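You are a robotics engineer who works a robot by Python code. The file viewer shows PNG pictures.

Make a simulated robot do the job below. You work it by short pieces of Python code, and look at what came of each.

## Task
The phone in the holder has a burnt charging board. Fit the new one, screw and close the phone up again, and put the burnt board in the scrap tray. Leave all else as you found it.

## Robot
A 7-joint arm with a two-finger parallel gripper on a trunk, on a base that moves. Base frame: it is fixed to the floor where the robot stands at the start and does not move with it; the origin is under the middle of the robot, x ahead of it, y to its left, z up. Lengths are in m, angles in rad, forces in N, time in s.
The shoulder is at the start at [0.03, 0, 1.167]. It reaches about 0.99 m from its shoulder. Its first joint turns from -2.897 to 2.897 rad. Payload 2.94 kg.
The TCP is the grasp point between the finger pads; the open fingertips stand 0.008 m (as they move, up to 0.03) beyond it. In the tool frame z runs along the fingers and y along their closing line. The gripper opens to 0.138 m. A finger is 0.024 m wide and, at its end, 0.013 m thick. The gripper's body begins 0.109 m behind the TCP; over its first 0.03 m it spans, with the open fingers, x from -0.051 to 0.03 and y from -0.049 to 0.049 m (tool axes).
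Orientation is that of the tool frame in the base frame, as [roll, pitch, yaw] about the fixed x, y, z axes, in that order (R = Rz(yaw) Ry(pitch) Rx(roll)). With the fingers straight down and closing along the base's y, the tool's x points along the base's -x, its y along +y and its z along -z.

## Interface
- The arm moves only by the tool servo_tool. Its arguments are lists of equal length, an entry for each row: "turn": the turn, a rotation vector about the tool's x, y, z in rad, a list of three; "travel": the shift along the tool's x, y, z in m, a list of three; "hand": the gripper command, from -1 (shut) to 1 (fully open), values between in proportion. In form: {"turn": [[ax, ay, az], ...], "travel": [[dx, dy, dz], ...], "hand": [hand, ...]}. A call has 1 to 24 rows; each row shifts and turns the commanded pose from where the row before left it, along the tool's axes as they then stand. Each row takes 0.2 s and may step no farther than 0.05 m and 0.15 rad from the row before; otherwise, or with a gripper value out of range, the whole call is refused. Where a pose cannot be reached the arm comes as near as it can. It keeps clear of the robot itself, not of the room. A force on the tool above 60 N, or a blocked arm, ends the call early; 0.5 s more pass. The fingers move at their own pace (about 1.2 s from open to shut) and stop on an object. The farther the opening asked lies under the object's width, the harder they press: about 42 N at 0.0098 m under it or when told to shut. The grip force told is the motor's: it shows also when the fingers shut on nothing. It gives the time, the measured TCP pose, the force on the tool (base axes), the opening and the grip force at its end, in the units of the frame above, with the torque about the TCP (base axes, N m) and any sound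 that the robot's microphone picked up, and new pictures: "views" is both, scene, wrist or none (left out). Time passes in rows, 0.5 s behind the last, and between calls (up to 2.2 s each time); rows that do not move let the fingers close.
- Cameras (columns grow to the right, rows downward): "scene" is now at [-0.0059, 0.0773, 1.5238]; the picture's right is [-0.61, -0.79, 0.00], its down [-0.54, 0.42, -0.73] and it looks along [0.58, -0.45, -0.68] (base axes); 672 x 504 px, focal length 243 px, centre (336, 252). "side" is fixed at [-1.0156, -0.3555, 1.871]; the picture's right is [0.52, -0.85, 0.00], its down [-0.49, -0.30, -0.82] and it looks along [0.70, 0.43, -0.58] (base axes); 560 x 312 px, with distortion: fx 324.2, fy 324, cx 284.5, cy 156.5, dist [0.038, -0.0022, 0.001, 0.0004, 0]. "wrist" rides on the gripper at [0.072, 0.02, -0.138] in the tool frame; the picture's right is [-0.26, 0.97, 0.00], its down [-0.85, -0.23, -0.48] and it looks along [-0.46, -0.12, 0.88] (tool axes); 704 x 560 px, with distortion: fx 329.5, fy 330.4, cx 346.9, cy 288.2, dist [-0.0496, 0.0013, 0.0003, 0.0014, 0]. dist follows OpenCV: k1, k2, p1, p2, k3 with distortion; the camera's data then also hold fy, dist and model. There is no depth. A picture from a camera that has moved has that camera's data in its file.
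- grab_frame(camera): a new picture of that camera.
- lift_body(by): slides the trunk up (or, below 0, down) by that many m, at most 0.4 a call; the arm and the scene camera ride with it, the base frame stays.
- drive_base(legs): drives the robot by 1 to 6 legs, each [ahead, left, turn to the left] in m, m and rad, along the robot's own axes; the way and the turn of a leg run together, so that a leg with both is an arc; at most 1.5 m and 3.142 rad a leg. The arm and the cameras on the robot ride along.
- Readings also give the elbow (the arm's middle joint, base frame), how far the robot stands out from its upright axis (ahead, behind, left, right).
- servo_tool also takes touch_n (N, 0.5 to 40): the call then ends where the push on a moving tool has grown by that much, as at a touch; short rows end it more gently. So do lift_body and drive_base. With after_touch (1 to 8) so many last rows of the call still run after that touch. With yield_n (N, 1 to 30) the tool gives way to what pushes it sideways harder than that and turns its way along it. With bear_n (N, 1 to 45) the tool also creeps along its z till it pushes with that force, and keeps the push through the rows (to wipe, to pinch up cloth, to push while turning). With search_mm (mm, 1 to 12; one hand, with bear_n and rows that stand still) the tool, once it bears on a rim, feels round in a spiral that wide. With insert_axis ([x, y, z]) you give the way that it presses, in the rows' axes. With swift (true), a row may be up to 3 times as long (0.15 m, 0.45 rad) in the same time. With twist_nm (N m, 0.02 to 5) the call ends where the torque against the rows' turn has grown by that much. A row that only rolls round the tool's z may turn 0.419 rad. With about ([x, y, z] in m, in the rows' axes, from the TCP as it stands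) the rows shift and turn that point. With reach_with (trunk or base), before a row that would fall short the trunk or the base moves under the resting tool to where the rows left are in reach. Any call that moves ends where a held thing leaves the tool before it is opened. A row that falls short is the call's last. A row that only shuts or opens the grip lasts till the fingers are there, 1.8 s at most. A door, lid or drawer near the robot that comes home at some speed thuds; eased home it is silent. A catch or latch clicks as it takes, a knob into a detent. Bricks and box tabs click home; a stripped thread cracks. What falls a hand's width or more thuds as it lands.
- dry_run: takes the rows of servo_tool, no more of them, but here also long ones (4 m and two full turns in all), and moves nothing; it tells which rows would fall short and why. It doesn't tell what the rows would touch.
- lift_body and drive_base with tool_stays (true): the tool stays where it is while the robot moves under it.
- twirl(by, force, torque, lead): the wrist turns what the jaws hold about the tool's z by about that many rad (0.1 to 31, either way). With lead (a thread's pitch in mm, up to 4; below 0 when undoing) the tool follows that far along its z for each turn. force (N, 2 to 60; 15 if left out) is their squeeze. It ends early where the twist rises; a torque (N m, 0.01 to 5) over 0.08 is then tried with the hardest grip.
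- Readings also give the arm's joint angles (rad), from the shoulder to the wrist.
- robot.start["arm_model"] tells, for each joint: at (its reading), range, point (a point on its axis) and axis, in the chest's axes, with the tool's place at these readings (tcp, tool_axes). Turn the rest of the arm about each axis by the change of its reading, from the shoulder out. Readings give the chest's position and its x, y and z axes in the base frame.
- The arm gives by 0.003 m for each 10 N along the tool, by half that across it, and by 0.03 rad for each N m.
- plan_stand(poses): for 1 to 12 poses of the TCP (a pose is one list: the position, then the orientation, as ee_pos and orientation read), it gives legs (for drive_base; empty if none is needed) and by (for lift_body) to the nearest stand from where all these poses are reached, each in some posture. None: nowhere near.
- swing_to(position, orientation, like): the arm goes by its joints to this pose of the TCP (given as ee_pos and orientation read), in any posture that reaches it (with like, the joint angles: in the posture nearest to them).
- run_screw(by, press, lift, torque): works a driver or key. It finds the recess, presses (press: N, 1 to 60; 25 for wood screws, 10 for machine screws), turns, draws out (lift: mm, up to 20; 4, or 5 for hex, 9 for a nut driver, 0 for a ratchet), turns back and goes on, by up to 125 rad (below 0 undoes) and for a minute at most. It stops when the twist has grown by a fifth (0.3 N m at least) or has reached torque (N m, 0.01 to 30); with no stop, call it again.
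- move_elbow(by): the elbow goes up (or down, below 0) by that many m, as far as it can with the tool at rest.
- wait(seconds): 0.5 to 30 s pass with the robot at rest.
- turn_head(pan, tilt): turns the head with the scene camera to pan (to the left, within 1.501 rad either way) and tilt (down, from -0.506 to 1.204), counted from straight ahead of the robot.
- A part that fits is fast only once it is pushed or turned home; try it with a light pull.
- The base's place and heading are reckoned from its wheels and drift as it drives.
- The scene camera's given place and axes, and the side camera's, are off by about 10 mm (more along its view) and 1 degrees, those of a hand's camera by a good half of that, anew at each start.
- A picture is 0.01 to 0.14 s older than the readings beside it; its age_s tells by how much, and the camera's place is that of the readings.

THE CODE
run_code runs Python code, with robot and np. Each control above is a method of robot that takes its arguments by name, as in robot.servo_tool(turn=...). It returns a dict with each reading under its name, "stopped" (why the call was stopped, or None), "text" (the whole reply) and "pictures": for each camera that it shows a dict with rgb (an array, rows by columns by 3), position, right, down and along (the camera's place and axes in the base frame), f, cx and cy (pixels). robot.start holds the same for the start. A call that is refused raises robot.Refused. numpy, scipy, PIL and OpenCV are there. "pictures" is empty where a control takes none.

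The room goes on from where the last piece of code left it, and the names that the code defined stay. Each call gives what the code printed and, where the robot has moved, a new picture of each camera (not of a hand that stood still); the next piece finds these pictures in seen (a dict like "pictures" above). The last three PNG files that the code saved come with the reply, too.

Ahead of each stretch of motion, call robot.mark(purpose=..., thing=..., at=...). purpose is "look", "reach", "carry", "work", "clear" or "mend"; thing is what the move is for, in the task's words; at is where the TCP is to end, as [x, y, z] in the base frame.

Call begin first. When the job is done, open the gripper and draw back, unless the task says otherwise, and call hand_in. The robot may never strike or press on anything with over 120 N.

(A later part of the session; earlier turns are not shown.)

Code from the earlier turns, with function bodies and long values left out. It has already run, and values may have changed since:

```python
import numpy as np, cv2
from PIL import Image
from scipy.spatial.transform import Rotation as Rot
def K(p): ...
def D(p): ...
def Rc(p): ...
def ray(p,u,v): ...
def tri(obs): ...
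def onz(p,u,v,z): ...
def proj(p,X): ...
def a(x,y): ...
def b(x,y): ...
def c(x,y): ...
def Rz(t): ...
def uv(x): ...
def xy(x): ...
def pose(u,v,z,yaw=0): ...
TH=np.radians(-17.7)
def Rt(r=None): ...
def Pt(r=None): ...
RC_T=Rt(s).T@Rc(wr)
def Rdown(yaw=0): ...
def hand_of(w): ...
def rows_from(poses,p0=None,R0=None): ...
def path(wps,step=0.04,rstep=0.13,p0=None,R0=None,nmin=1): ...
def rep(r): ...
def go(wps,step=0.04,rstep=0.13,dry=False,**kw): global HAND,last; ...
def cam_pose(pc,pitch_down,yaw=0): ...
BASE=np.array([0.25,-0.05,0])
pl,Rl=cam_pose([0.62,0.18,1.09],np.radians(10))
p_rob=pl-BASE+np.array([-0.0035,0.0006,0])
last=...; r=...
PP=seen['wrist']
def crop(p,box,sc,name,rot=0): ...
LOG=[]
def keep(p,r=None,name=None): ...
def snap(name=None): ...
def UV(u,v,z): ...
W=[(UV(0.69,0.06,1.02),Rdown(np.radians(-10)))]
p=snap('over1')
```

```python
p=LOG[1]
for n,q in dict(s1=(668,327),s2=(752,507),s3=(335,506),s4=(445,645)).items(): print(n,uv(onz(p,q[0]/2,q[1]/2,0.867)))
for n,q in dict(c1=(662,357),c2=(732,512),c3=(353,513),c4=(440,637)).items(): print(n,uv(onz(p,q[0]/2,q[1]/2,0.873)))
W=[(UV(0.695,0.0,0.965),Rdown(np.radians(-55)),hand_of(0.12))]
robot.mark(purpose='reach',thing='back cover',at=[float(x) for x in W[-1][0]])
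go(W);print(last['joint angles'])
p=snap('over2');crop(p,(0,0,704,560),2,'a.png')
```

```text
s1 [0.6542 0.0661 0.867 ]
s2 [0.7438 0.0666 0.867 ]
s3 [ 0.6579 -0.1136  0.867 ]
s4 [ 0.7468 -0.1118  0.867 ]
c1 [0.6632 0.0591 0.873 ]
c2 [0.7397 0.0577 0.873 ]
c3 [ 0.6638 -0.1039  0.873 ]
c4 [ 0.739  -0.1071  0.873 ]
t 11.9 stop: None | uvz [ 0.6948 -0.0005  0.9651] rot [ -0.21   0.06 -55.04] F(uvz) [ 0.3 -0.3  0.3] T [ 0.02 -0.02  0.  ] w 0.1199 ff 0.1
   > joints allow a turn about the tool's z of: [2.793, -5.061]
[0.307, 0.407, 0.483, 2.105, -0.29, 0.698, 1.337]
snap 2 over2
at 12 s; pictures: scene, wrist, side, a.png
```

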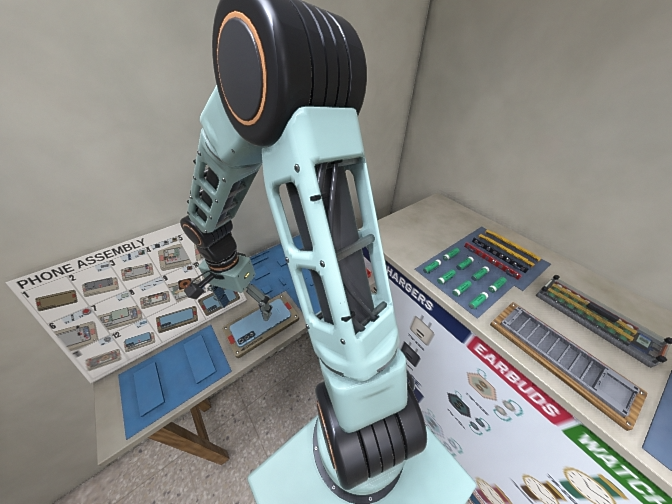

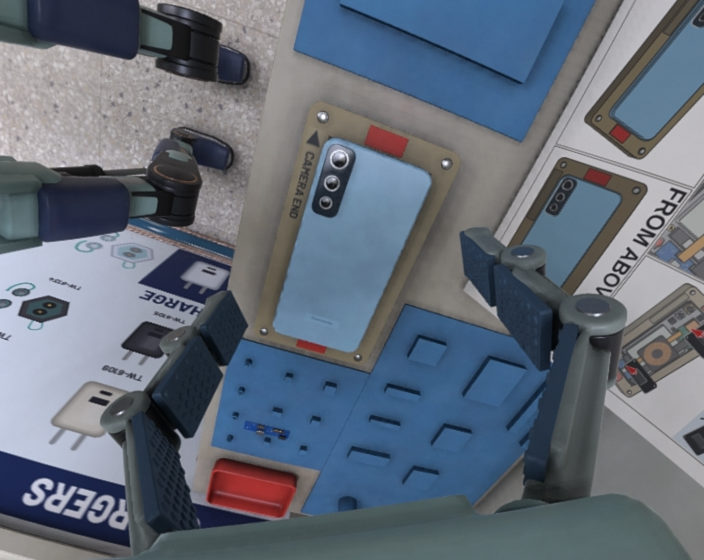

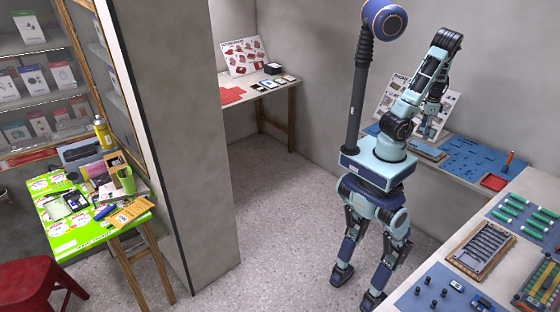

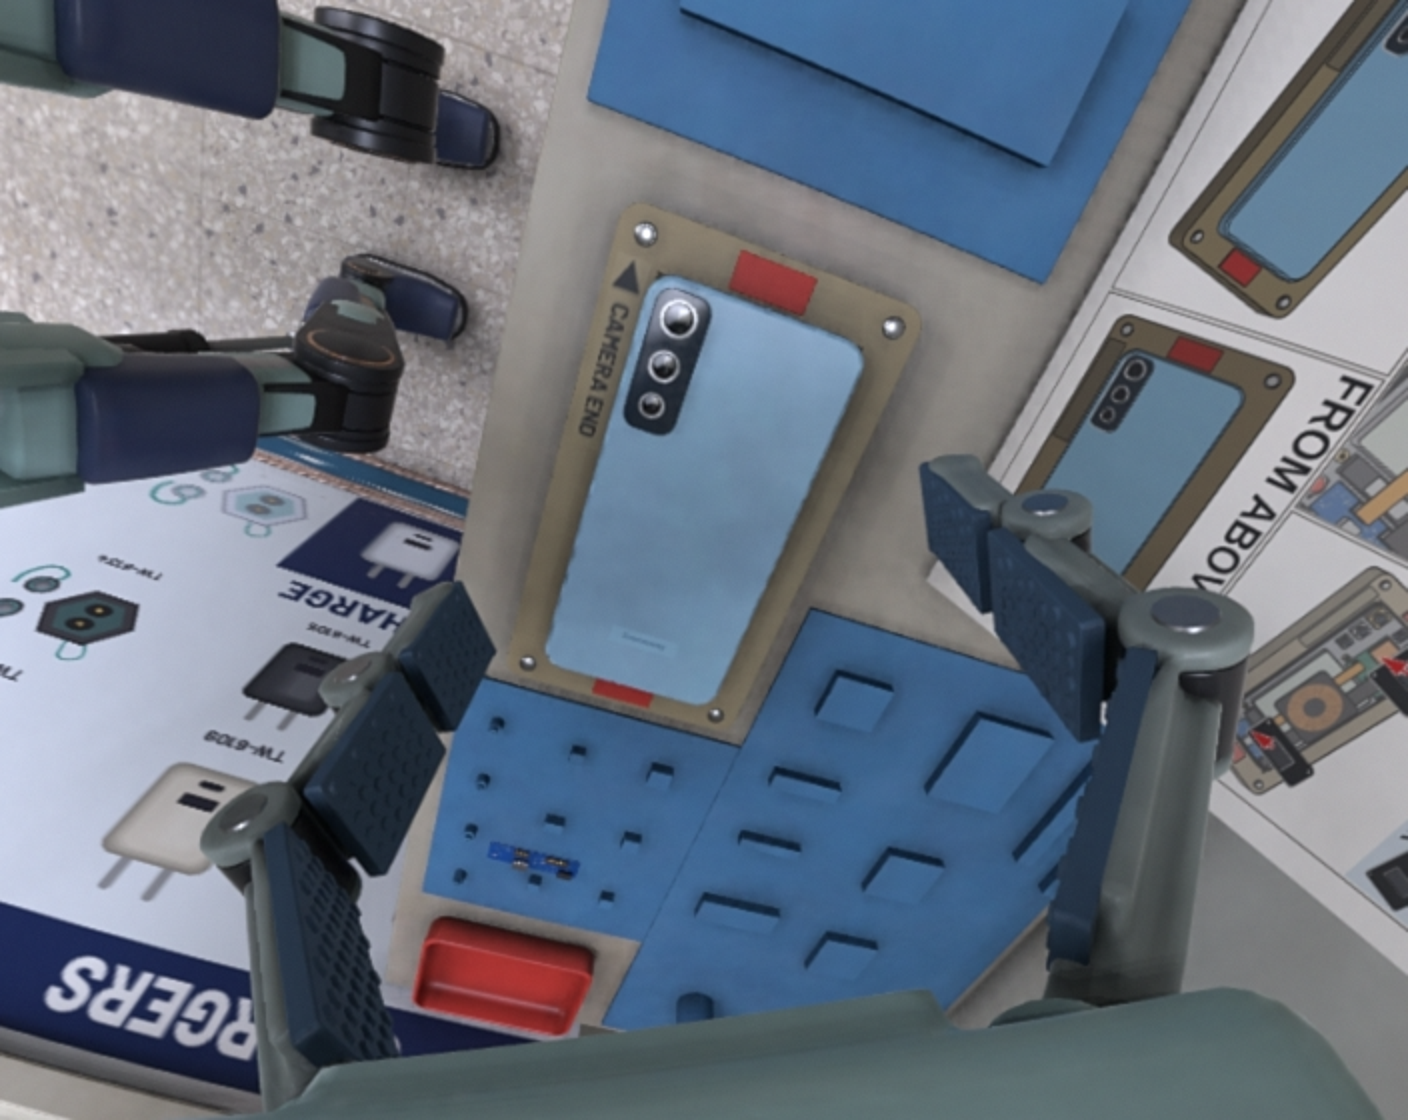

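```python
OBS={}
def ob(i,sc=2,off=(0,0),**kw):
    for n,q in kw.items(): OBS.setdefault(n,{})[i]=(off[0]+(q[0]+.5)/sc-.5,off[1]+(q[1]+.5)/sc-.5)
ob(1,s1=(668,327),s2=(752,507),s3=(335,506),s4=(445,645),l1=(646,396),l2=(611,413),l3=(582,427),m1=(704,219),m2=(843,549),m3=(570,622),m4=(52,604),pa=(987,452),pb=(894,494),q1=(549,674),q2=(614,763),q3=(484,816),q4=(385,852),h1=(261,526),h2=(205,558),h3=(152,588),h4=(104,615))
ob(2,s1=(646,233),s2=(893,327),s3=(528,663),s4=(715,714),l1=(680,317),l2=(663,367),l3=(651,405),m1=(587,100),m2=(1042,283),m3=(812,608),m4=(422,891),pb=(1047,161),q1=(843,673),q2=(981,715),q3=(894,851),q4=(831,936),h1=(497,723),h2=(483,780),h3=(470,831),h4=(460,876))
for n,o in OBS.items():
    if len(o)>1:
        x,r=tri([(LOG[i],*q) for i,q in o.items()]);print(n,uv(x),r)
for p in LOG: print(p['Rt'].T@(p['position']-p['Pt']),Rot.from_matrix(RC_T.T@p['Rt'].T@Rc(p)).as_rotvec())
```

```text
s1 [0.6545 0.0639 0.8579] [0.0014, 0.0014]
s2 [0.745  0.065  0.8619] [0.0011, 0.0011]
s3 [ 0.6574 -0.112   0.8705] [0.0007, 0.0007]
s4 [ 0.7395 -0.1003  0.884 ] [0.0003, 0.0003]
l1 [0.6737 0.0448 0.8762] [0.0014, 0.0014]
l2 [0.6734 0.0284 0.8786] [0.0015, 0.0015]
l3 [0.6735 0.0146 0.8787] [0.0011, 0.0011]
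m1 [0.6229 0.0953 0.844 ] [0.0017, 0.0017]
m2 [0.8001 0.0986 0.8339] [0.0011, 0.0011]
m3 [ 0.7596 -0.0419  0.8744] [0.0014, 0.0014]
m4 [ 0.6336 -0.3072  0.8573] [0.0, 0.0]
pb [0.7747 0.1316 0.8464] [0.0013, 0.0013]
q1 [ 0.8011 -0.0859  0.8431] [0.0015, 0.0015]
q2 [ 0.8309 -0.0506  0.903 ] [0.001, 0.001]
q3 [ 0.8568 -0.1574  0.8779] [0.0015, 0.0015]
q4 [ 0.8687 -0.2498  0.865 ] [0.0014, 0.0014]
h1 [ 0.6506 -0.1614  0.8592] [0.0003, 0.0003]
h2 [ 0.6513 -0.2013  0.8595] [0.0002, 0.0002]
h3 [ 0.6517 -0.2418  0.8596] [0.0001, 0.0001]
h4 [ 0.6525 -0.2855  0.8566] [0.0004, 0.0004]
[ 0.0731  0.0191 -0.1368] [-0.0016 -0.0002  0.0026]
[ 0.0724  0.0193 -0.1374] [0.0004 0.002  0.0012]
[ 0.0727  0.0196 -0.1384] [ 0.0006 -0.0001 -0.0002]
at 12 s; pictures: none, as the robot has not moved
```

```python
W=[(UV(0.701,-0.02,0.915),Rdown(np.radians(-90)),hand_of(0.10))]
robot.mark(purpose='reach',thing='back cover',at=[float(x) for x in W[-1][0]])
go(W);print(last['joint angles'])
p=snap('pre cover');crop(p,(0,0,704,560),2,'a.png')
print(p['Rt'].T@(p['position']-p['Pt']),Rot.from_matrix(RC_T.T@p['Rt'].T@Rc(p)).as_rotvec())
r=robot.grab_frame(camera='wrist');print(r.keys());print(r['text'])
```

```text
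t 13.4 stop: None | uvz [ 0.7007 -0.0206  0.9155] rot [  0.32  -0.06 -90.05] F(uvz) [-0.3  0.  -0.6] T [ 0.01 -0.02  0.01] w 0.0998 ff 0.0
   > joints allow a turn about the tool's z of: [2.269, -5.585]
[0.168, 0.492, 0.262, 2.121, -0.237, 0.55, 1.848]
snap 3 pre cover
[ 0.0723  0.0188 -0.139 ] [0.0009 0.0003 0.0003]
dict_keys(['stopped', 'text', 'taken', 'pictures'])
taken
at 13 s; pictures: scene, wrist, side, a.png
```

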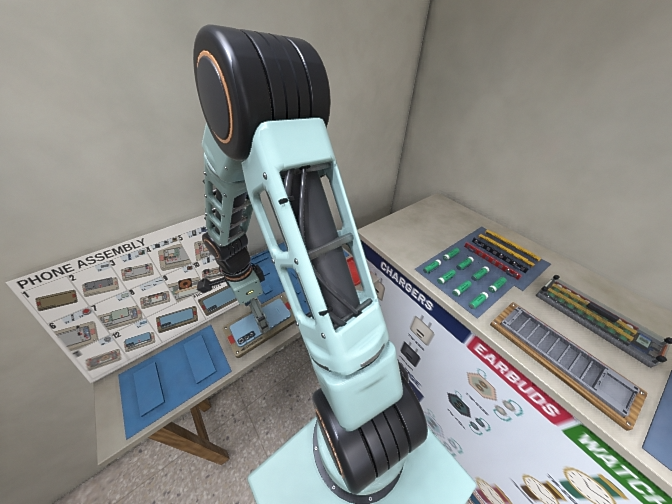

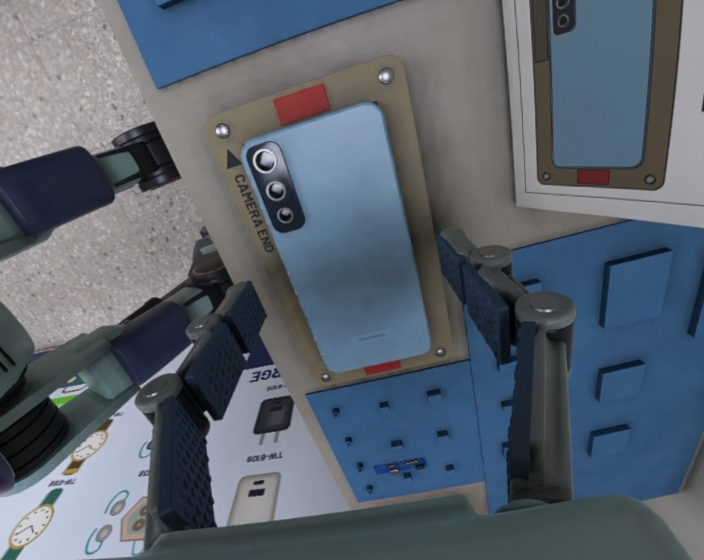

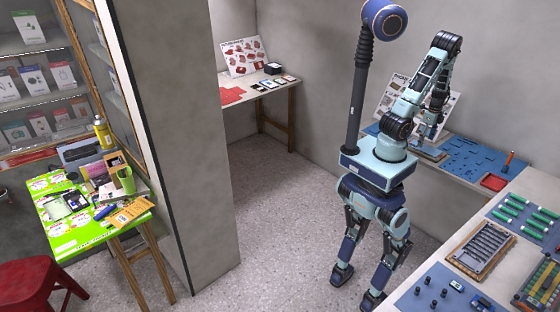

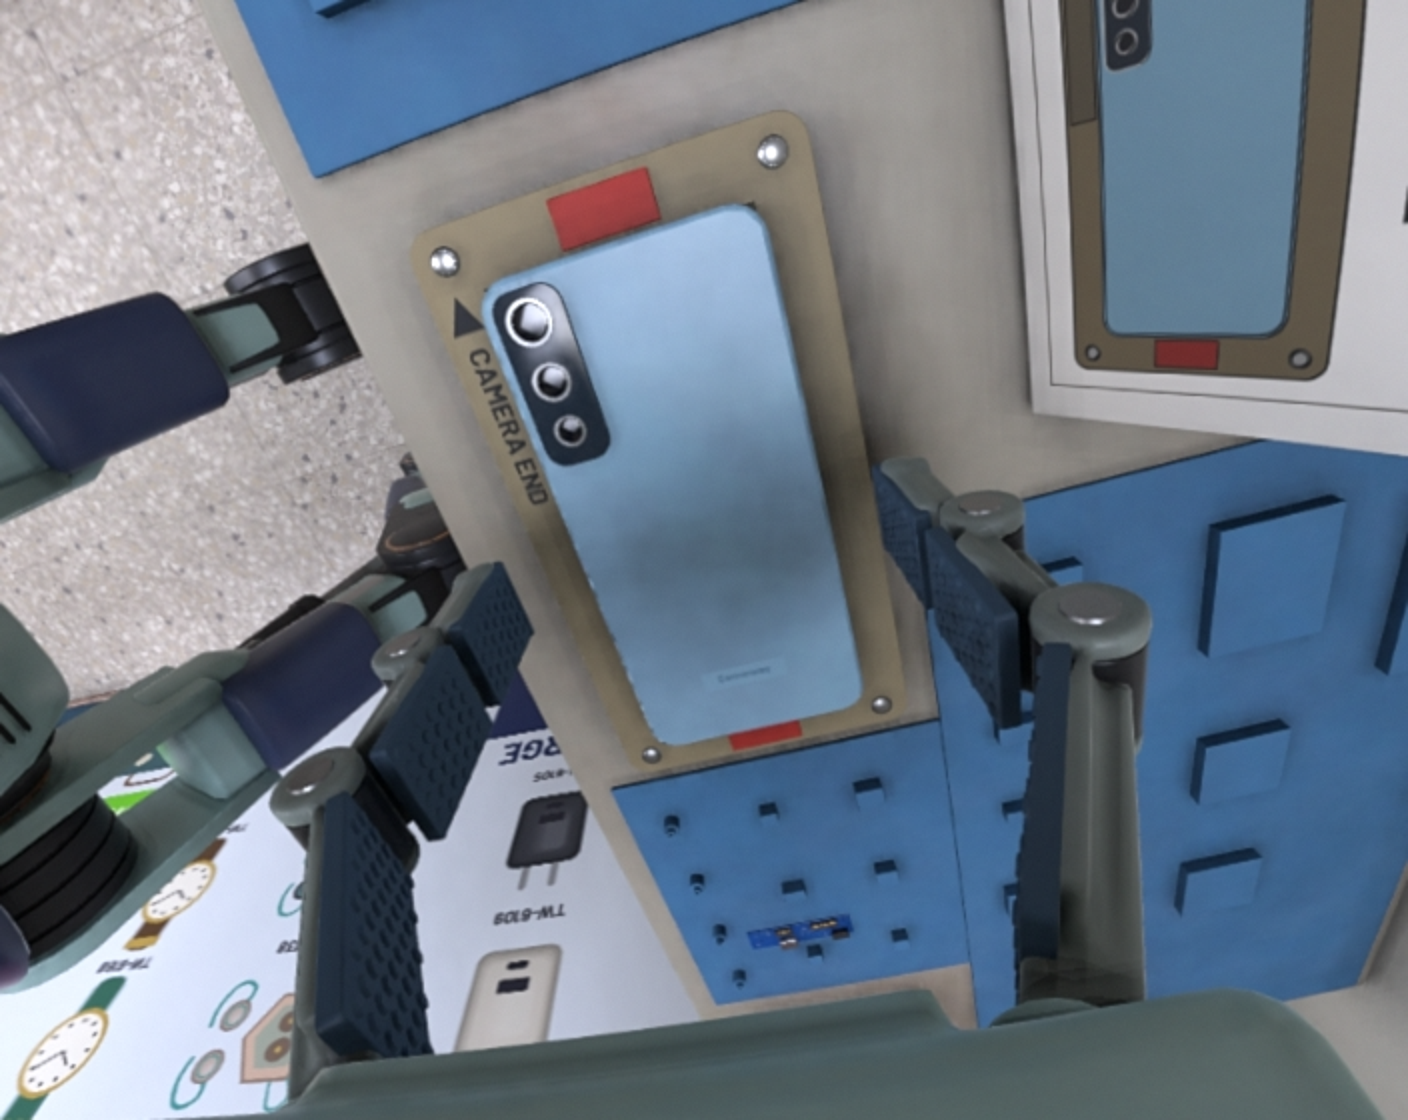

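```python
from scipy.optimize import least_squares
ob(3,s1=(445,262),s2=(772,152),s3=(651,754),s4=(881,704),l1=(529,321),l2=(550,382),l3=(570,430),m1=(316,177),m3=(1268,439),m4=(716,1004),q2=(1222,523),q3=(1201,739),q4=(1183,865),h1=(671,824),h2=(697,882),h3=(719,933),h4=(739,977))
for k in ['m3','q1','q2','q3','q4']: OBS.pop(k)
# SIFT matches on the static scene, fingers masked
def fmask(p):
    m=np.full((560,704),255,np.uint8)
    cv2.fillPoly(m,[np.array([(40,560),(50,400),(190,270),(275,270),(275,340),(225,430),(225,520),(440,490),(490,495),(490,380),(425,280),(425,215),(540,215),(700,300),(704,560)])],0);return m
sift=cv2.SIFT_create(contrastThreshold=0.02)
def feats(p):
    g=cv2.cvtColor(p['rgb'],cv2.COLOR_RGB2GRAY);g2=cv2.resize(g,None,fx=2,fy=2,interpolation=cv2.INTER_CUBIC)
    k,d=sift.detectAndCompute(g2,cv2.resize(fmask(p),None,fx=2,fy=2));return np.array([((x.pt[0]-0.25+.5)/2-.5,(x.pt[1]-0.25+.5)/2-.5) for x in k]),d
FE={i:feats(LOG[i]) for i in range(4)}
def match(i,j,tol=0.004):
    (k1,d1),(k2,d2)=FE[i],FE[j];out=[]
    for m,n in cv2.BFMatcher().knnMatch(d1,d2,k=2):
        if m.distance<0.75*n.distance:
            x,r=tri([(LOG[i],*k1[m.queryIdx]),(LOG[j],*k2[m.trainIdx])]);dist=np.linalg.norm(x-LOG[i]['position'])
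            if max(r)<tol*dist/0.25 and dist>0.12 and (x-LOG[i]['position'])@LOG[i]['along']>0: out.append((x,{i:k1[m.queryIdx],j:k2[m.trainIdx]}))
    return out
TR=[]
for i in range(4):
    for j in range(i+1,4):
        m=match(i,j);print(i,j,len(m),sum(x[0][2]>0.8 for x in m));TR+=m
```

```text
0 1 211 209
0 2 82 81
0 3 11 10
1 2 316 89
1 3 48 28
2 3 330 55
at 13 s; pictures: none, as the robot has not moved
```

```python
def und(p,q): return cv2.undistortPoints(np.array(q,float).reshape(-1,1,2),K(p),D(p)).reshape(-1,2)
def ortho(R):
    U,_,Vt=np.linalg.svd(R);return U@Vt
def corr(p,m,e=None):
    R=ortho(Rc(p));q=dict(p);pos=np.array(p['position'])+R@m[3:6];R2=R@Rot.from_rotvec(m[:3]).as_matrix()
    if e is not None: pos=pos+e[3:6];R2=Rot.from_rotvec(e[:3]).as_matrix()@R2
    q['position']=pos;q['right'],q['down'],q['along']=R2.T;return q
def ba(tracks,sp=0.0001,sr=0.0002,m0=None,verbose=True):
    views=sorted({i for t in tracks for i in t});vi={v:k for k,v in enumerate(views)}
    ti=np.array([k for k,t in enumerate(tracks) for i in t]);ci=np.array([vi[i] for t in tracks for i in t])
    xn=und(LOG[0],[t[i] for t in tracks for i in t]);xn=np.c_[xn,np.ones(len(xn))];n=len(tracks)
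    def cams(x):
        qs=[corr(LOG[v],x[:6],x[6+6*k:12+6*k]) for k,v in enumerate(views)]
        return np.array([Rc(q) for q in qs]),np.array([q['position'] for q in qs])
    def res(x,full=False):
        R,C=cams(x);d=np.einsum('nij,nj->ni',R[ci],xn);d/=np.linalg.norm(d,axis=1)[:,None]
        M=np.eye(3)-d[:,:,None]*d[:,None,:];w=np.ones(len(d))
        for it in range(2):
            A=np.zeros((n,3,3));b=np.zeros((n,3));np.add.at(A,ti,M*w[:,None,None]);np.add.at(b,ti,np.einsum('nij,nj->ni',M,C[ci])*w[:,None])
            X=np.linalg.solve(A,b[:,:,None])[:,:,0];w=1/np.sum((X[ti]-C[ci])**2,1)
        c=np.einsum('nji,nj->ni',R[ci],X[ti]-C[ci]);e=(c[:,:2]/c[:,2:]-xn[:,:2])*330
        if full: return X,e
        en=np.linalg.norm(e,axis=1)/0.3;f=np.sqrt(np.log1p(en**2)/(en**2+1e-12))
        pr=np.r_[x[:3]/0.01,x[3:6]/0.005,(x[6:].reshape(-1,6)/np.array([sr]*3+[sp]*3)).ravel()]
        return np.r_[(e*f[:,None]/0.3).ravel(),pr]
    x0=np.zeros(6+6*len(views))
    if m0 is not None: x0[:6]=m0
    so=least_squares(res,x0,x_scale=1e-3);X,e=res(so.x,True);cov=np.linalg.inv(so.jac.T@so.jac)
    if verbose: print('mount',so.x[:6],'sd',np.sqrt(np.diag(cov))[:6],'med err',np.median(np.linalg.norm(e,axis=1)),'cost',so.cost)
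    return so.x[:6],dict(zip(views,so.x[6:].reshape(-1,6))),X
tracks=[t for x,t in TR]+[o for o in OBS.values() if len(o)>1]
for sp,sr in [(1e-5,2e-5),(1e-4,2e-4),(5e-4,1.5e-3)]:
    MNT,E,X=ba(tracks,sp,sr);print(np.array(list(E.values()))*1000)
    if sp==1e-4:
        for n,o in OBS.items():
            if len(o)>1:
                x,r=tri([(corr(LOG[i],MNT,E[i]),*q) for i,q in o.items()]);print(n,uv(x),r)
```

```text
mount [-0.0053 -0.0046  0.0037  0.0004 -0.0046 -0.0008] sd [0.0003 0.0003 0.0005 0.0001 0.0002 0.0001] med err 0.09850451234814676 cost 616.2072314803323
[[-0.0042  0.0008  0.0033 -0.0008  0.0021  0.003 ]
 [ 0.0122  0.0001 -0.0117 -0.0036 -0.0023 -0.0055]
 [-0.0216  0.0079  0.0136  0.0029 -0.0029  0.0035]
 [ 0.0114 -0.0072 -0.0071  0.0015  0.0031 -0.0011]]
mount [-0.0041 -0.0027  0.001  -0.0001 -0.0029 -0.0018] sd [0.0005 0.0004 0.0009 0.0002 0.0003 0.0002] med err 0.08869397326878467 cost 565.1538693835797
[[-0.2858  0.0118  0.1356 -0.1056  0.1854  0.3269]
 [ 0.2869  0.0603 -0.596  -0.2094 -0.3432 -0.3108]
 [-0.2702  0.1436  0.0683  0.1333  0.0845 -0.0841]
 [ 0.0569 -0.0949  0.2289  0.1818  0.0734  0.0679]]
s1 [0.6525 0.0648 0.8584] [0.0004, 0.0003, 0.0003]
s2 [0.7435 0.0658 0.861 ] [0.0001, 0.0003, 0.0001]
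s3 [ 0.6554 -0.1183  0.8613] [0.0001, 0.0003, 0.0002]
s4 [ 0.7455 -0.116   0.8626] [0.0002, 0.0004, 0.0002]
l1 [0.6722 0.0449 0.8712] [0.0004, 0.0001, 0.0004]
l2 [0.6721 0.0281 0.8723] [0.0002, 0.0003, 0.0001]
l3 [0.6723 0.0136 0.8708] [0.0002, 0.0001, 0.0002]
m1 [0.6211 0.0963 0.8438] [0.0005, 0.0005, 0.0001]
m2 [0.7919 0.0984 0.8465] [0.0, 0.0]
m4 [ 0.6304 -0.3186  0.8502] [0.0002, 0.0002, 0.0001]
pb [0.769  0.1307 0.8554] [0.0003, 0.0003]
h1 [ 0.6483 -0.1685  0.8515] [0.0002, 0.0002, 0.0004]
h2 [ 0.6489 -0.21    0.8517] [0.0002, 0.0001, 0.0003]
h3 [ 0.6492 -0.2516  0.852 ] [0.0001, 0.0001, 0.0001]
h4 [ 0.6498 -0.2934  0.8516] [0.0005, 0.0005, 0.0001]
mount [-0.0046 -0.0028 -0.0019  0.0003 -0.0015 -0.0033] sd [0.0016 0.002  0.0024 0.0007 0.0008 0.0009] med err 0.07487155675397651 cost 469.3747055515401
[[-2.0086  0.3592  1.4307 -0.3411  0.4102  0.8815]
 [ 0.7267 -0.309  -1.53   -0.5512 -0.7709 -0.7128]
 [-0.2082  0.4264 -1.0403  0.4091  0.0597 -0.3295]
 [ 0.1979  0.1672  0.1055  0.4827  0.3013  0.1606]]
at 13 s; pictures: none, as the robot has not moved
```

```python
crop(LOG[3],(330,85,500,300),6,'a.png')
crop(LOG[1],(160,150,400,340),6,'b.png')
crop(LOG[3],(190,260,350,400),8,'c.png')
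```

```text
at 13 s; pictures: a.png, b.png, c.png
```

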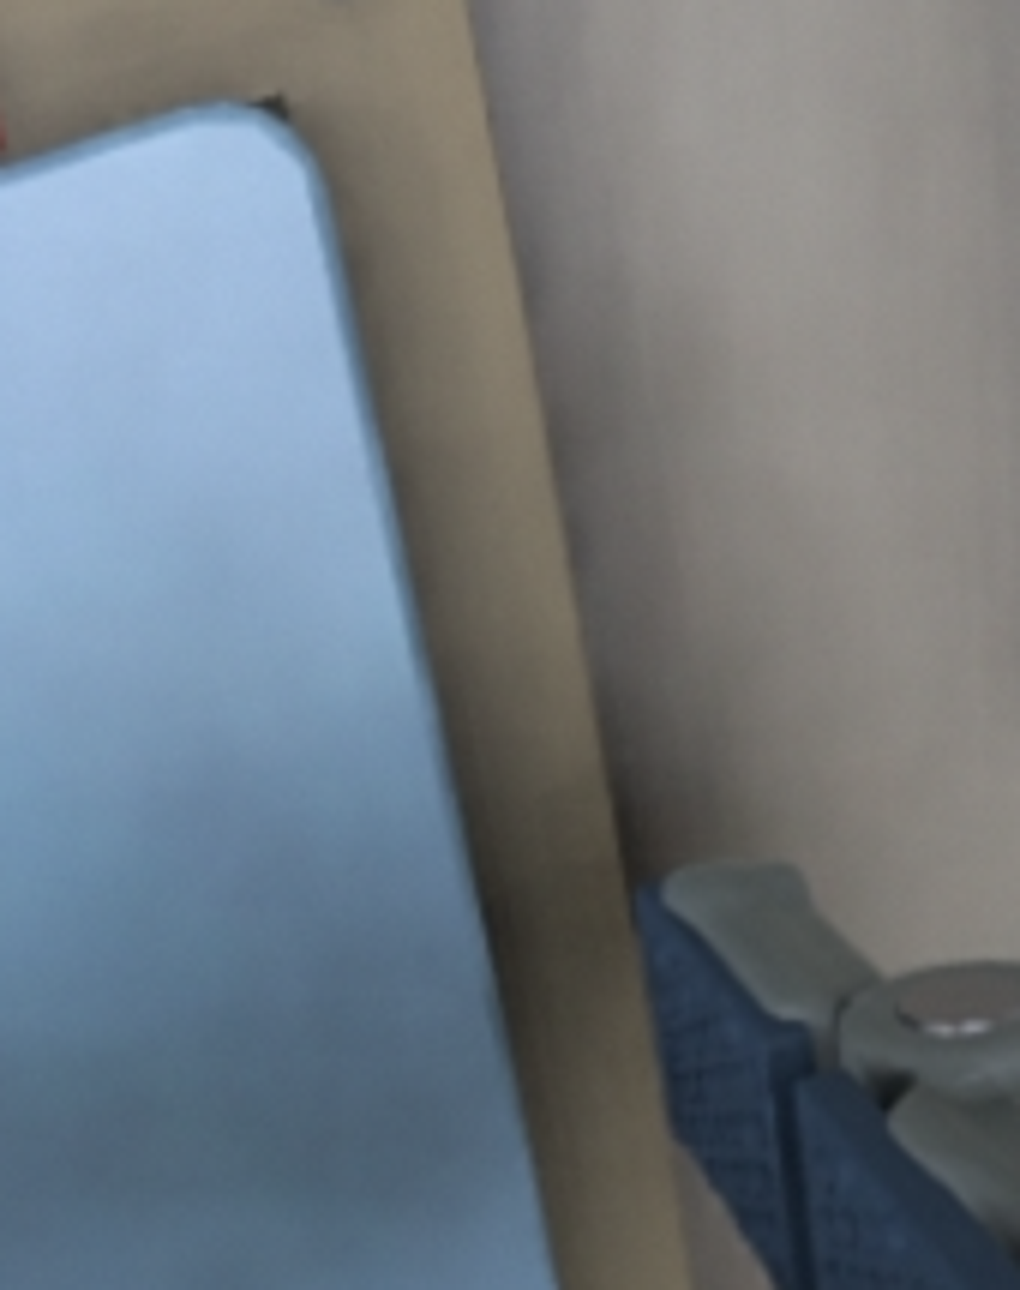

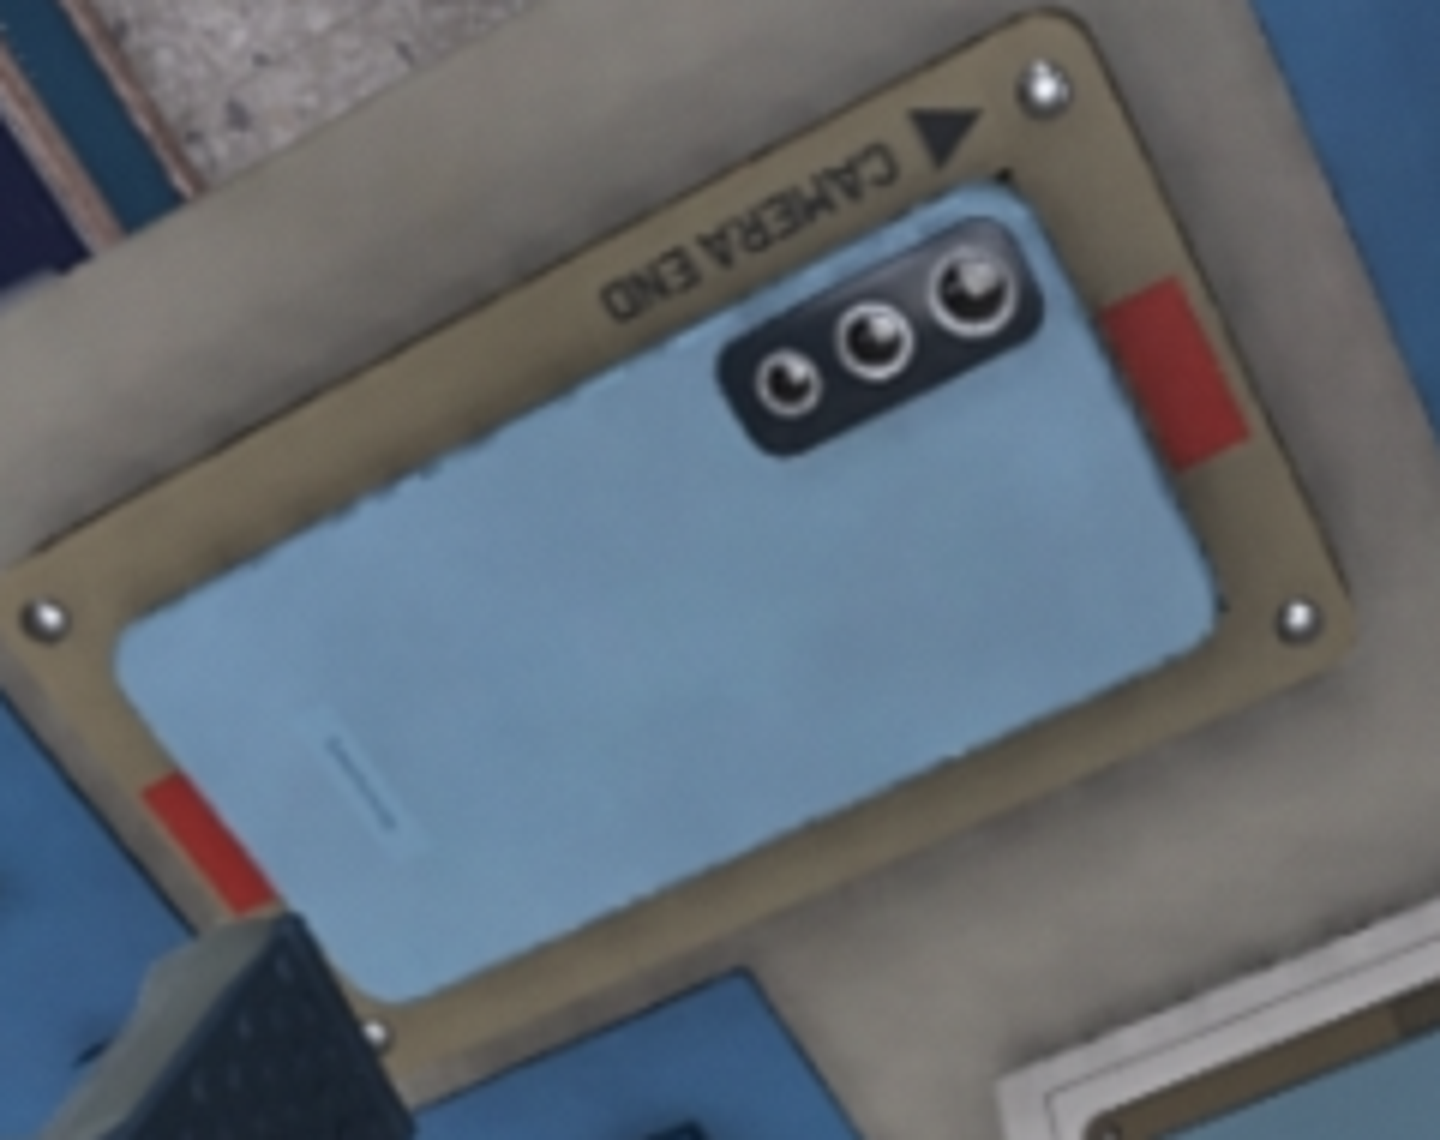

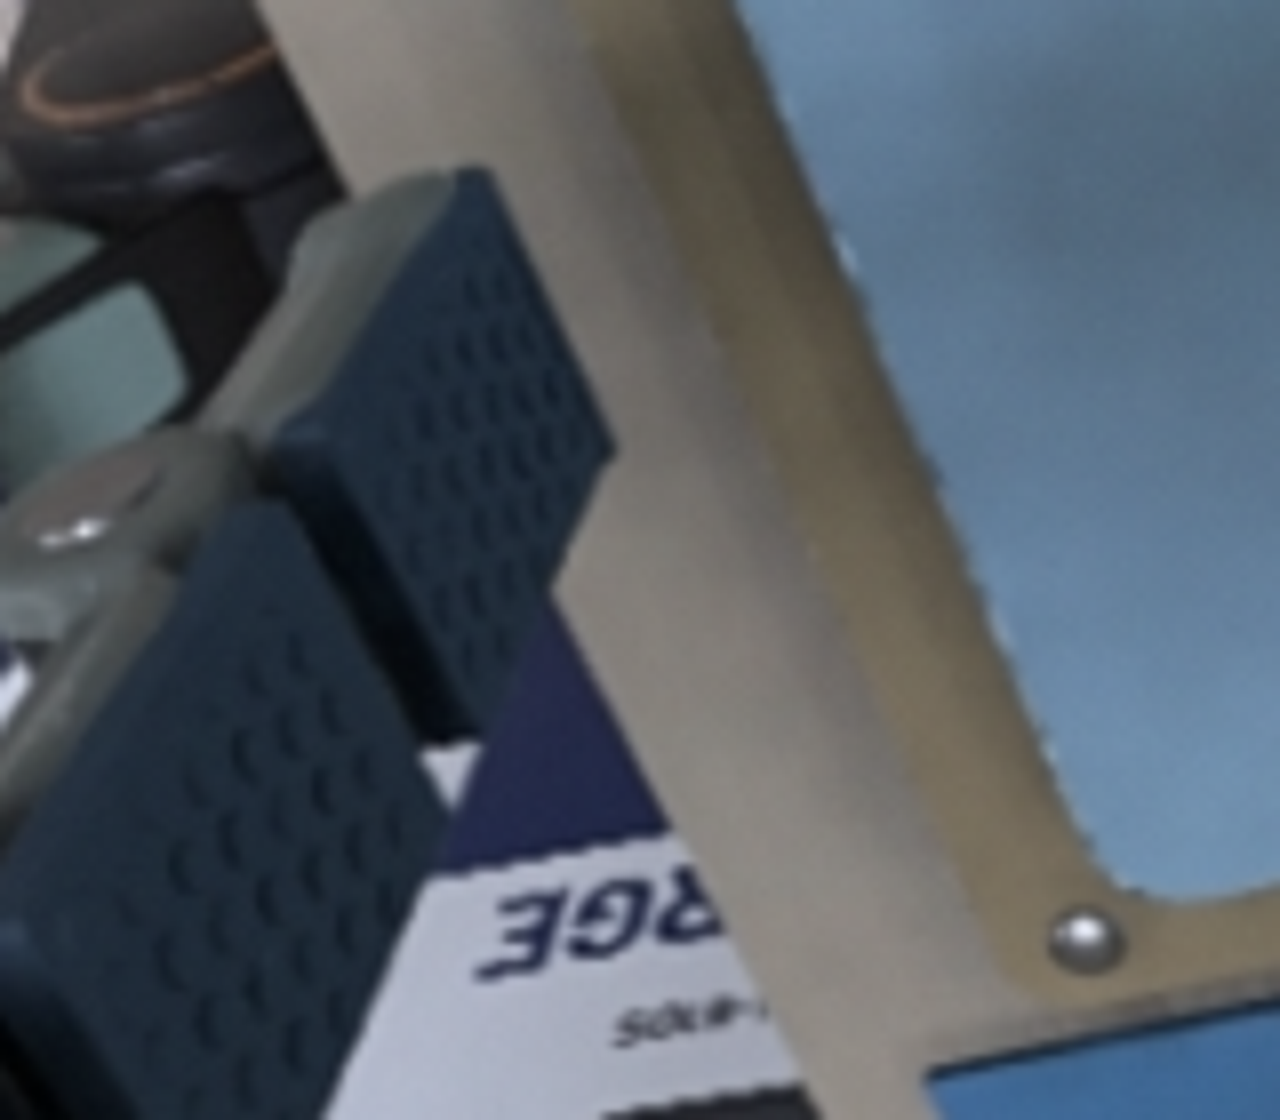

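```python
r=robot.wait(seconds=0.5);rep(r);p=robot.grab_frame(camera='wrist')['pictures']['wrist']
print(Rt(r).T@(p['position']-Pt(r)),p['position']-LOG[3]['position'],p['right'],p['position'])
def ba(tracks,sp=0.0002,sr=0.0005,planes=(),fixz={},intr=False,verbose=True,m0=None):
    views=sorted({i for t in tracks for i in t});vi={v:k for k,v in enumerate(views)}
    ti=np.array([k for k,t in enumerate(tracks) for i in t]);ci=np.array([vi[i] for t in tracks for i in t])
    xn0=und(LOG[0],[t[i] for t in tracks for i in t]);n=len(tracks);nv=len(views)
    R0=np.array([ortho(Rc(LOG[v])) for v in views]);C0=np.array([LOG[v]['position'] for v in views])
    grp=-np.ones(n,int)
    for g,idx in enumerate(planes): grp[idx]=g
    def res(x,full=False):
        e6=x[10:10+6*nv].reshape(-1,6);ki=x[6:10];zs=x[10+6*nv:]
        xn=xn0*(1+ki[0]+ki[1]*np.sum(xn0**2,1)[:,None])+ki[2:4];xn=np.c_[xn,np.ones(len(xn))]
        R=Rot.from_rotvec(e6[:,:3]).as_matrix()@R0@Rot.from_rotvec(x[:3]).as_matrix();C=C0+R0@x[3:6]+e6[:,3:]
        d=np.einsum('nij,nj->ni',R[ci],xn);d/=np.linalg.norm(d,axis=1)[:,None]
        M=np.eye(3)-d[:,:,None]*d[:,None,:];w=np.ones(len(d))
        for it in range(2):
            A=np.zeros((n,3,3));b=np.zeros((n,3));np.add.at(A,ti,M*w[:,None,None]);np.add.at(b,ti,np.einsum('nij,nj->ni',M,C[ci])*w[:,None])
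            g=grp>=0;A[g,2,2]+=1e6;b[g,2]+=1e6*zs[grp[g]]
            X=np.linalg.solve(A,b[:,:,None])[:,:,0];w=1/np.sum((X[ti]-C[ci])**2,1)
        c=np.einsum('nji,nj->ni',R[ci],X[ti]-C[ci]);e=(c[:,:2]/c[:,2:]-xn[:,:2])*330
        if full: return X,e
        en=np.linalg.norm(e,axis=1)/0.3;f=np.sqrt(np.log1p(en**2)/(en**2+1e-12))
        pr=np.r_[x[:3]/0.01,x[3:6]/0.005,ki/(0.01 if intr else 1e-6),(e6/np.array([sr]*3+[sp]*3)).ravel(),[(zs[g]-z)/s_ for g,(z,s_) in fixz.items()]]
        return np.r_[(e*f[:,None]/0.3).ravel(),pr]
    x0=np.zeros(10+6*nv+len(planes))
    if m0 is not None: x0[:6]=m0
    for g,idx in enumerate(planes): x0[10+6*nv+g]=np.median([tri([(corr(LOG[i],x0[:6]),*q) for i,q in tracks[k].items()])[0][2] for k in idx[:30]])
    so=least_squares(res,x0,x_scale=1e-3);X,e=res(so.x,True);cov=np.linalg.inv(so.jac.T@so.jac)
    if verbose: print('mount',so.x[:6],'sd',np.sqrt(np.diag(cov))[:6],'intr',so.x[6:10],'z',so.x[10+6*nv:],'med err %.3f cost %.1f'%(np.median(np.linalg.norm(e,axis=1)),so.cost))
    return so.x[:6],dict(zip(views,so.x[10:10+6*nv].reshape(-1,6))),X
names=[n for n,o in OBS.items() if len(o)>1];n0=len(TR);ix={n:n0+k for k,n in enumerate(names)}
floor=[k for k,(x,t) in enumerate(TR) if abs(X[k][2])<0.2 and uv(X[k])[1]>-0.3 and uv(X[k])[0]>0.45]
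print(len(floor))
pl=[[ix[n] for n in('s1','s2','s3','s4')],[ix[n] for n in('m1','m2','m4')],[ix[n] for n in('l1','l2','l3')],[ix[n] for n in('h1','h2','h3','h4')],floor]
for sp,sr,it in [(1e-5,2e-5,False),(1e-5,2e-5,True),(4e-4,1.5e-3,False),(4e-4,1.5e-3,True)]:
    m,E,X2=ba(tracks,sp,sr,pl,{4:(0,0.002)},it,m0=MNT);print(np.array(list(E.values()))*1000)
    print([uv(X2[ix[n]]) for n in('s1','s2','s3','s4')])
```

```text
t 13.9 stop: None | uvz [ 0.7008 -0.0206  0.9152] rot [  0.03   0.06 -89.94] F(uvz) [-0.5  0.3  0.5] T [ 0.04  0.01 -0.01] w 0.0998 ff 0.0
   > mean force: [-0.12, -0.12, -0.42]
[ 0.0721  0.0194 -0.1371] [ 0.001  -0.0008 -0.0021] [ 0.8406 -0.5417  0.0005] [ 0.7016 -0.17    1.0524]
0
numpy/_core/fromnumeric.py:3860: RuntimeWarning: Mean of empty slice.
  return _methods._mean(a, axis=axis, dtype=dtype,
numpy/_core/_methods.py:144: RuntimeWarning: invalid value encountered in scalar divide
  ret = ret.dtype.type(ret / rcount)
Traceback (most recent call last):
  File "code14", line 37, in <module>
    m,E,X2=ba(tracks,sp,sr,pl,{4:(0,0.002)},it,m0=MNT);print(np.array(list(E.values()))*1000)
           ~~^^^^^^^^^^^^^^^^^^^^^^^^^^^^^^^^^^^^^^^^^
  File "code14", line 29, in ba
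    so=least_squares(res,x0,x_scale=1e-3);X,e=res(so.x,True);cov=np.linalg.inv(so.jac.T@so.jac)
ValueError: Initial guess is outside of provided bounds
at 14 s; pictures: scene, wrist, side
```

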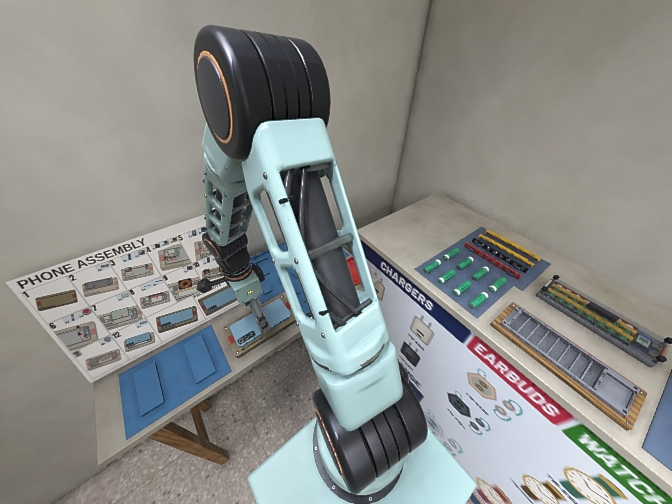

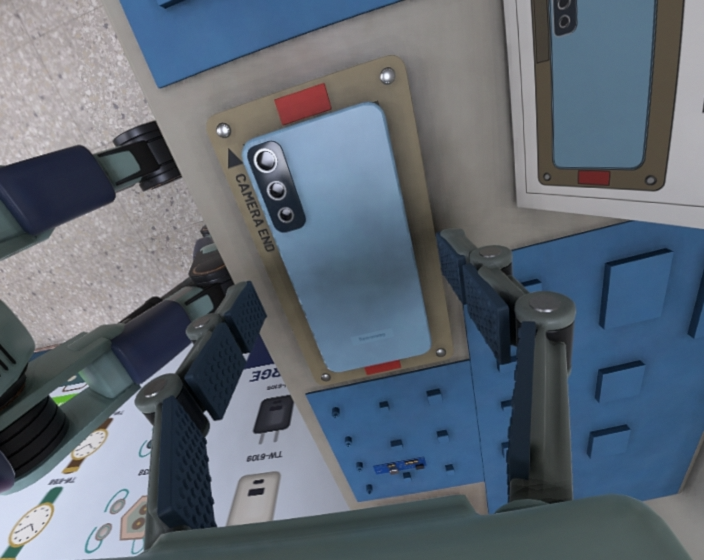

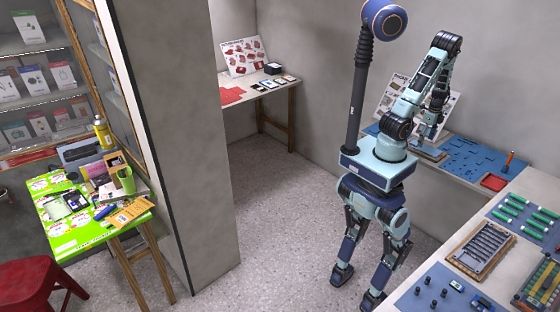

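```python
last=r
RC_T=ortho(np.mean([p['Rt'].T@Rc(p) for p in LOG],0));PC_T=np.array([0.0724,0.0193,-0.1377])
def tie(q):
    if 'raw' not in q: q['raw']=(np.array(q['position']),Rc(q))
    R=ortho(q['Rt']@RC_T+q['raw'][1]);q['position']=q['Pt']+q['Rt']@PC_T;q['right'],q['down'],q['along']=R.T
for q in LOG: tie(q)
def keep(p,r=None,name=None):
    r=r or last
    q=dict(p);q['Rt']=Rt(r);q['Pt']=Pt(r);q['w']=r['width'];q['name']=name;tie(q);LOG.append(q);return len(LOG)-1
pl=pl[:4]
for sp,sr,it in [(1e-5,2e-5,False),(4e-4,1.5e-3,False),(4e-4,1.5e-3,True)]:
    m,E,X2=ba(tracks,sp,sr,pl,{},it,m0=MNT);print(np.array(list(E.values()))*1000)
    print([uv(X2[ix[n]]) for n in('s1','s2','s3','s4')])
    if sp>1e-4 and not it: MNT,EE=m,E
print('cam in tool',PC_T+RC_T@MNT[3:])
def toolcam(m=None):
    m=MNT if m is None else m
    q=dict(LOG[0]);q['position']=PC_T;q['right'],q['down'],q['along']=RC_T.T;return corr(q,m)
def onplane(p,u,v,ax,val):
    o,d=ray(p,u,v);return o+d*(val-o[ax])/d[ax]
tc=toolcam()
for nm,w,q in [('Ln',.0998,(190+488/8-.5,260+168/8-.5)),('Lf',.0998,(190+620/8-.5,260+450/8-.5)),('Rn',-.0998,(330+634/6-.5,85+885/6-.5)),('Rf',-.0998,(330+672/6-.5,85+1135/6-.5)),('Ln',.138,(415/2,605/2)),('Lf',.138,(458/2,676/2)),('Rn',-.138,(970/2,468/2)),('Rf',-.138,(975/2,558/2))]:
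    print(nm,w,onplane(tc,*q,1,-w/2))
```

```text
mount [-0.0068 -0.0052  0.003   0.0019 -0.0058 -0.0011] sd [0.0003 0.0003 0.0005 0.0001 0.0002 0.0001] intr [-0. -0. -0.  0.] z [0.8522 0.8355 0.8624 0.8442] med err 0.116 cost 642.3
[[-0.0045  0.0018  0.0056  0.0002  0.0022  0.0011]
 [ 0.0199 -0.0006 -0.0165 -0.0052 -0.0024 -0.0068]
 [-0.0405  0.013   0.0294  0.0067 -0.0033  0.0095]
 [ 0.0237 -0.0129 -0.0197 -0.0017  0.0035 -0.0038]]
[array([0.6533, 0.0662, 0.8522]), array([0.7465, 0.0668, 0.8522]), array([ 0.6552, -0.1225,  0.8522]), array([ 0.7485, -0.1216,  0.8522])]
mount [-0.0041 -0.0036  0.0002  0.0011 -0.0025 -0.0031] sd [0.0015 0.0019 0.0023 0.0006 0.0007 0.0008] intr [-0.  0.  0.  0.] z [0.8591 0.8429 0.8697 0.8495] med err 0.075 cost 473.6
[[-1.5347  0.4307  1.5968 -0.0152  0.4473  0.2931]
 [ 0.9299 -0.9045 -1.5755 -0.486  -0.7388 -0.594 ]
 [-0.3516  0.9428 -0.8834  0.4242  0.2207  0.0011]
 [ 0.6153  0.3962  0.179   0.0767  0.0712  0.3   ]]
[array([0.6534, 0.0649, 0.8591]), array([0.7451, 0.0658, 0.8591]), array([ 0.6558, -0.1205,  0.8591]), array([ 0.7475, -0.1193,  0.8591])]
mount [-0.0003 -0.0048 -0.0008  0.0006 -0.0033 -0.0028] sd [0.0018 0.002  0.0026 0.0006 0.0008 0.0009] intr [-0.003  -0.0012  0.0035  0.002 ] z [0.8566 0.8412 0.8677 0.8455] med err 0.075 cost 466.4
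[[-0.403   0.4145  1.1975  0.1482  0.292  -0.1146]
 [ 0.4384 -1.3794 -1.8055 -0.3072 -0.4687 -0.3358]
 [-0.3473  1.3046 -0.1375  0.3612  0.2417  0.2628]
 [ 0.9793  0.1608  0.767  -0.2018 -0.0648  0.1874]]
[array([0.6528, 0.0655, 0.8566]), array([0.7451, 0.0665, 0.8566]), array([ 0.6558, -0.1208,  0.8566]), array([ 0.7478, -0.1194,  0.8566])]
cam in tool [ 0.0756  0.0213 -0.1392]
Ln 0.0998 [ 0.012  -0.0499  0.016 ]
Lf 0.0998 [-0.0113 -0.0499  0.0163]
Rn -0.0998 [0.0104 0.0499 0.0226]
Rf -0.0998 [-0.0143  0.0499  0.0227]
Ln 0.138 [ 0.0125 -0.069   0.0008]
Lf 0.138 [-0.0116 -0.069   0.0025]
Rn -0.138 [0.0105 0.069  0.0051]
Rf -0.138 [-0.0143  0.069   0.0065]
at 14 s; pictures: none, as the robot has not moved
```

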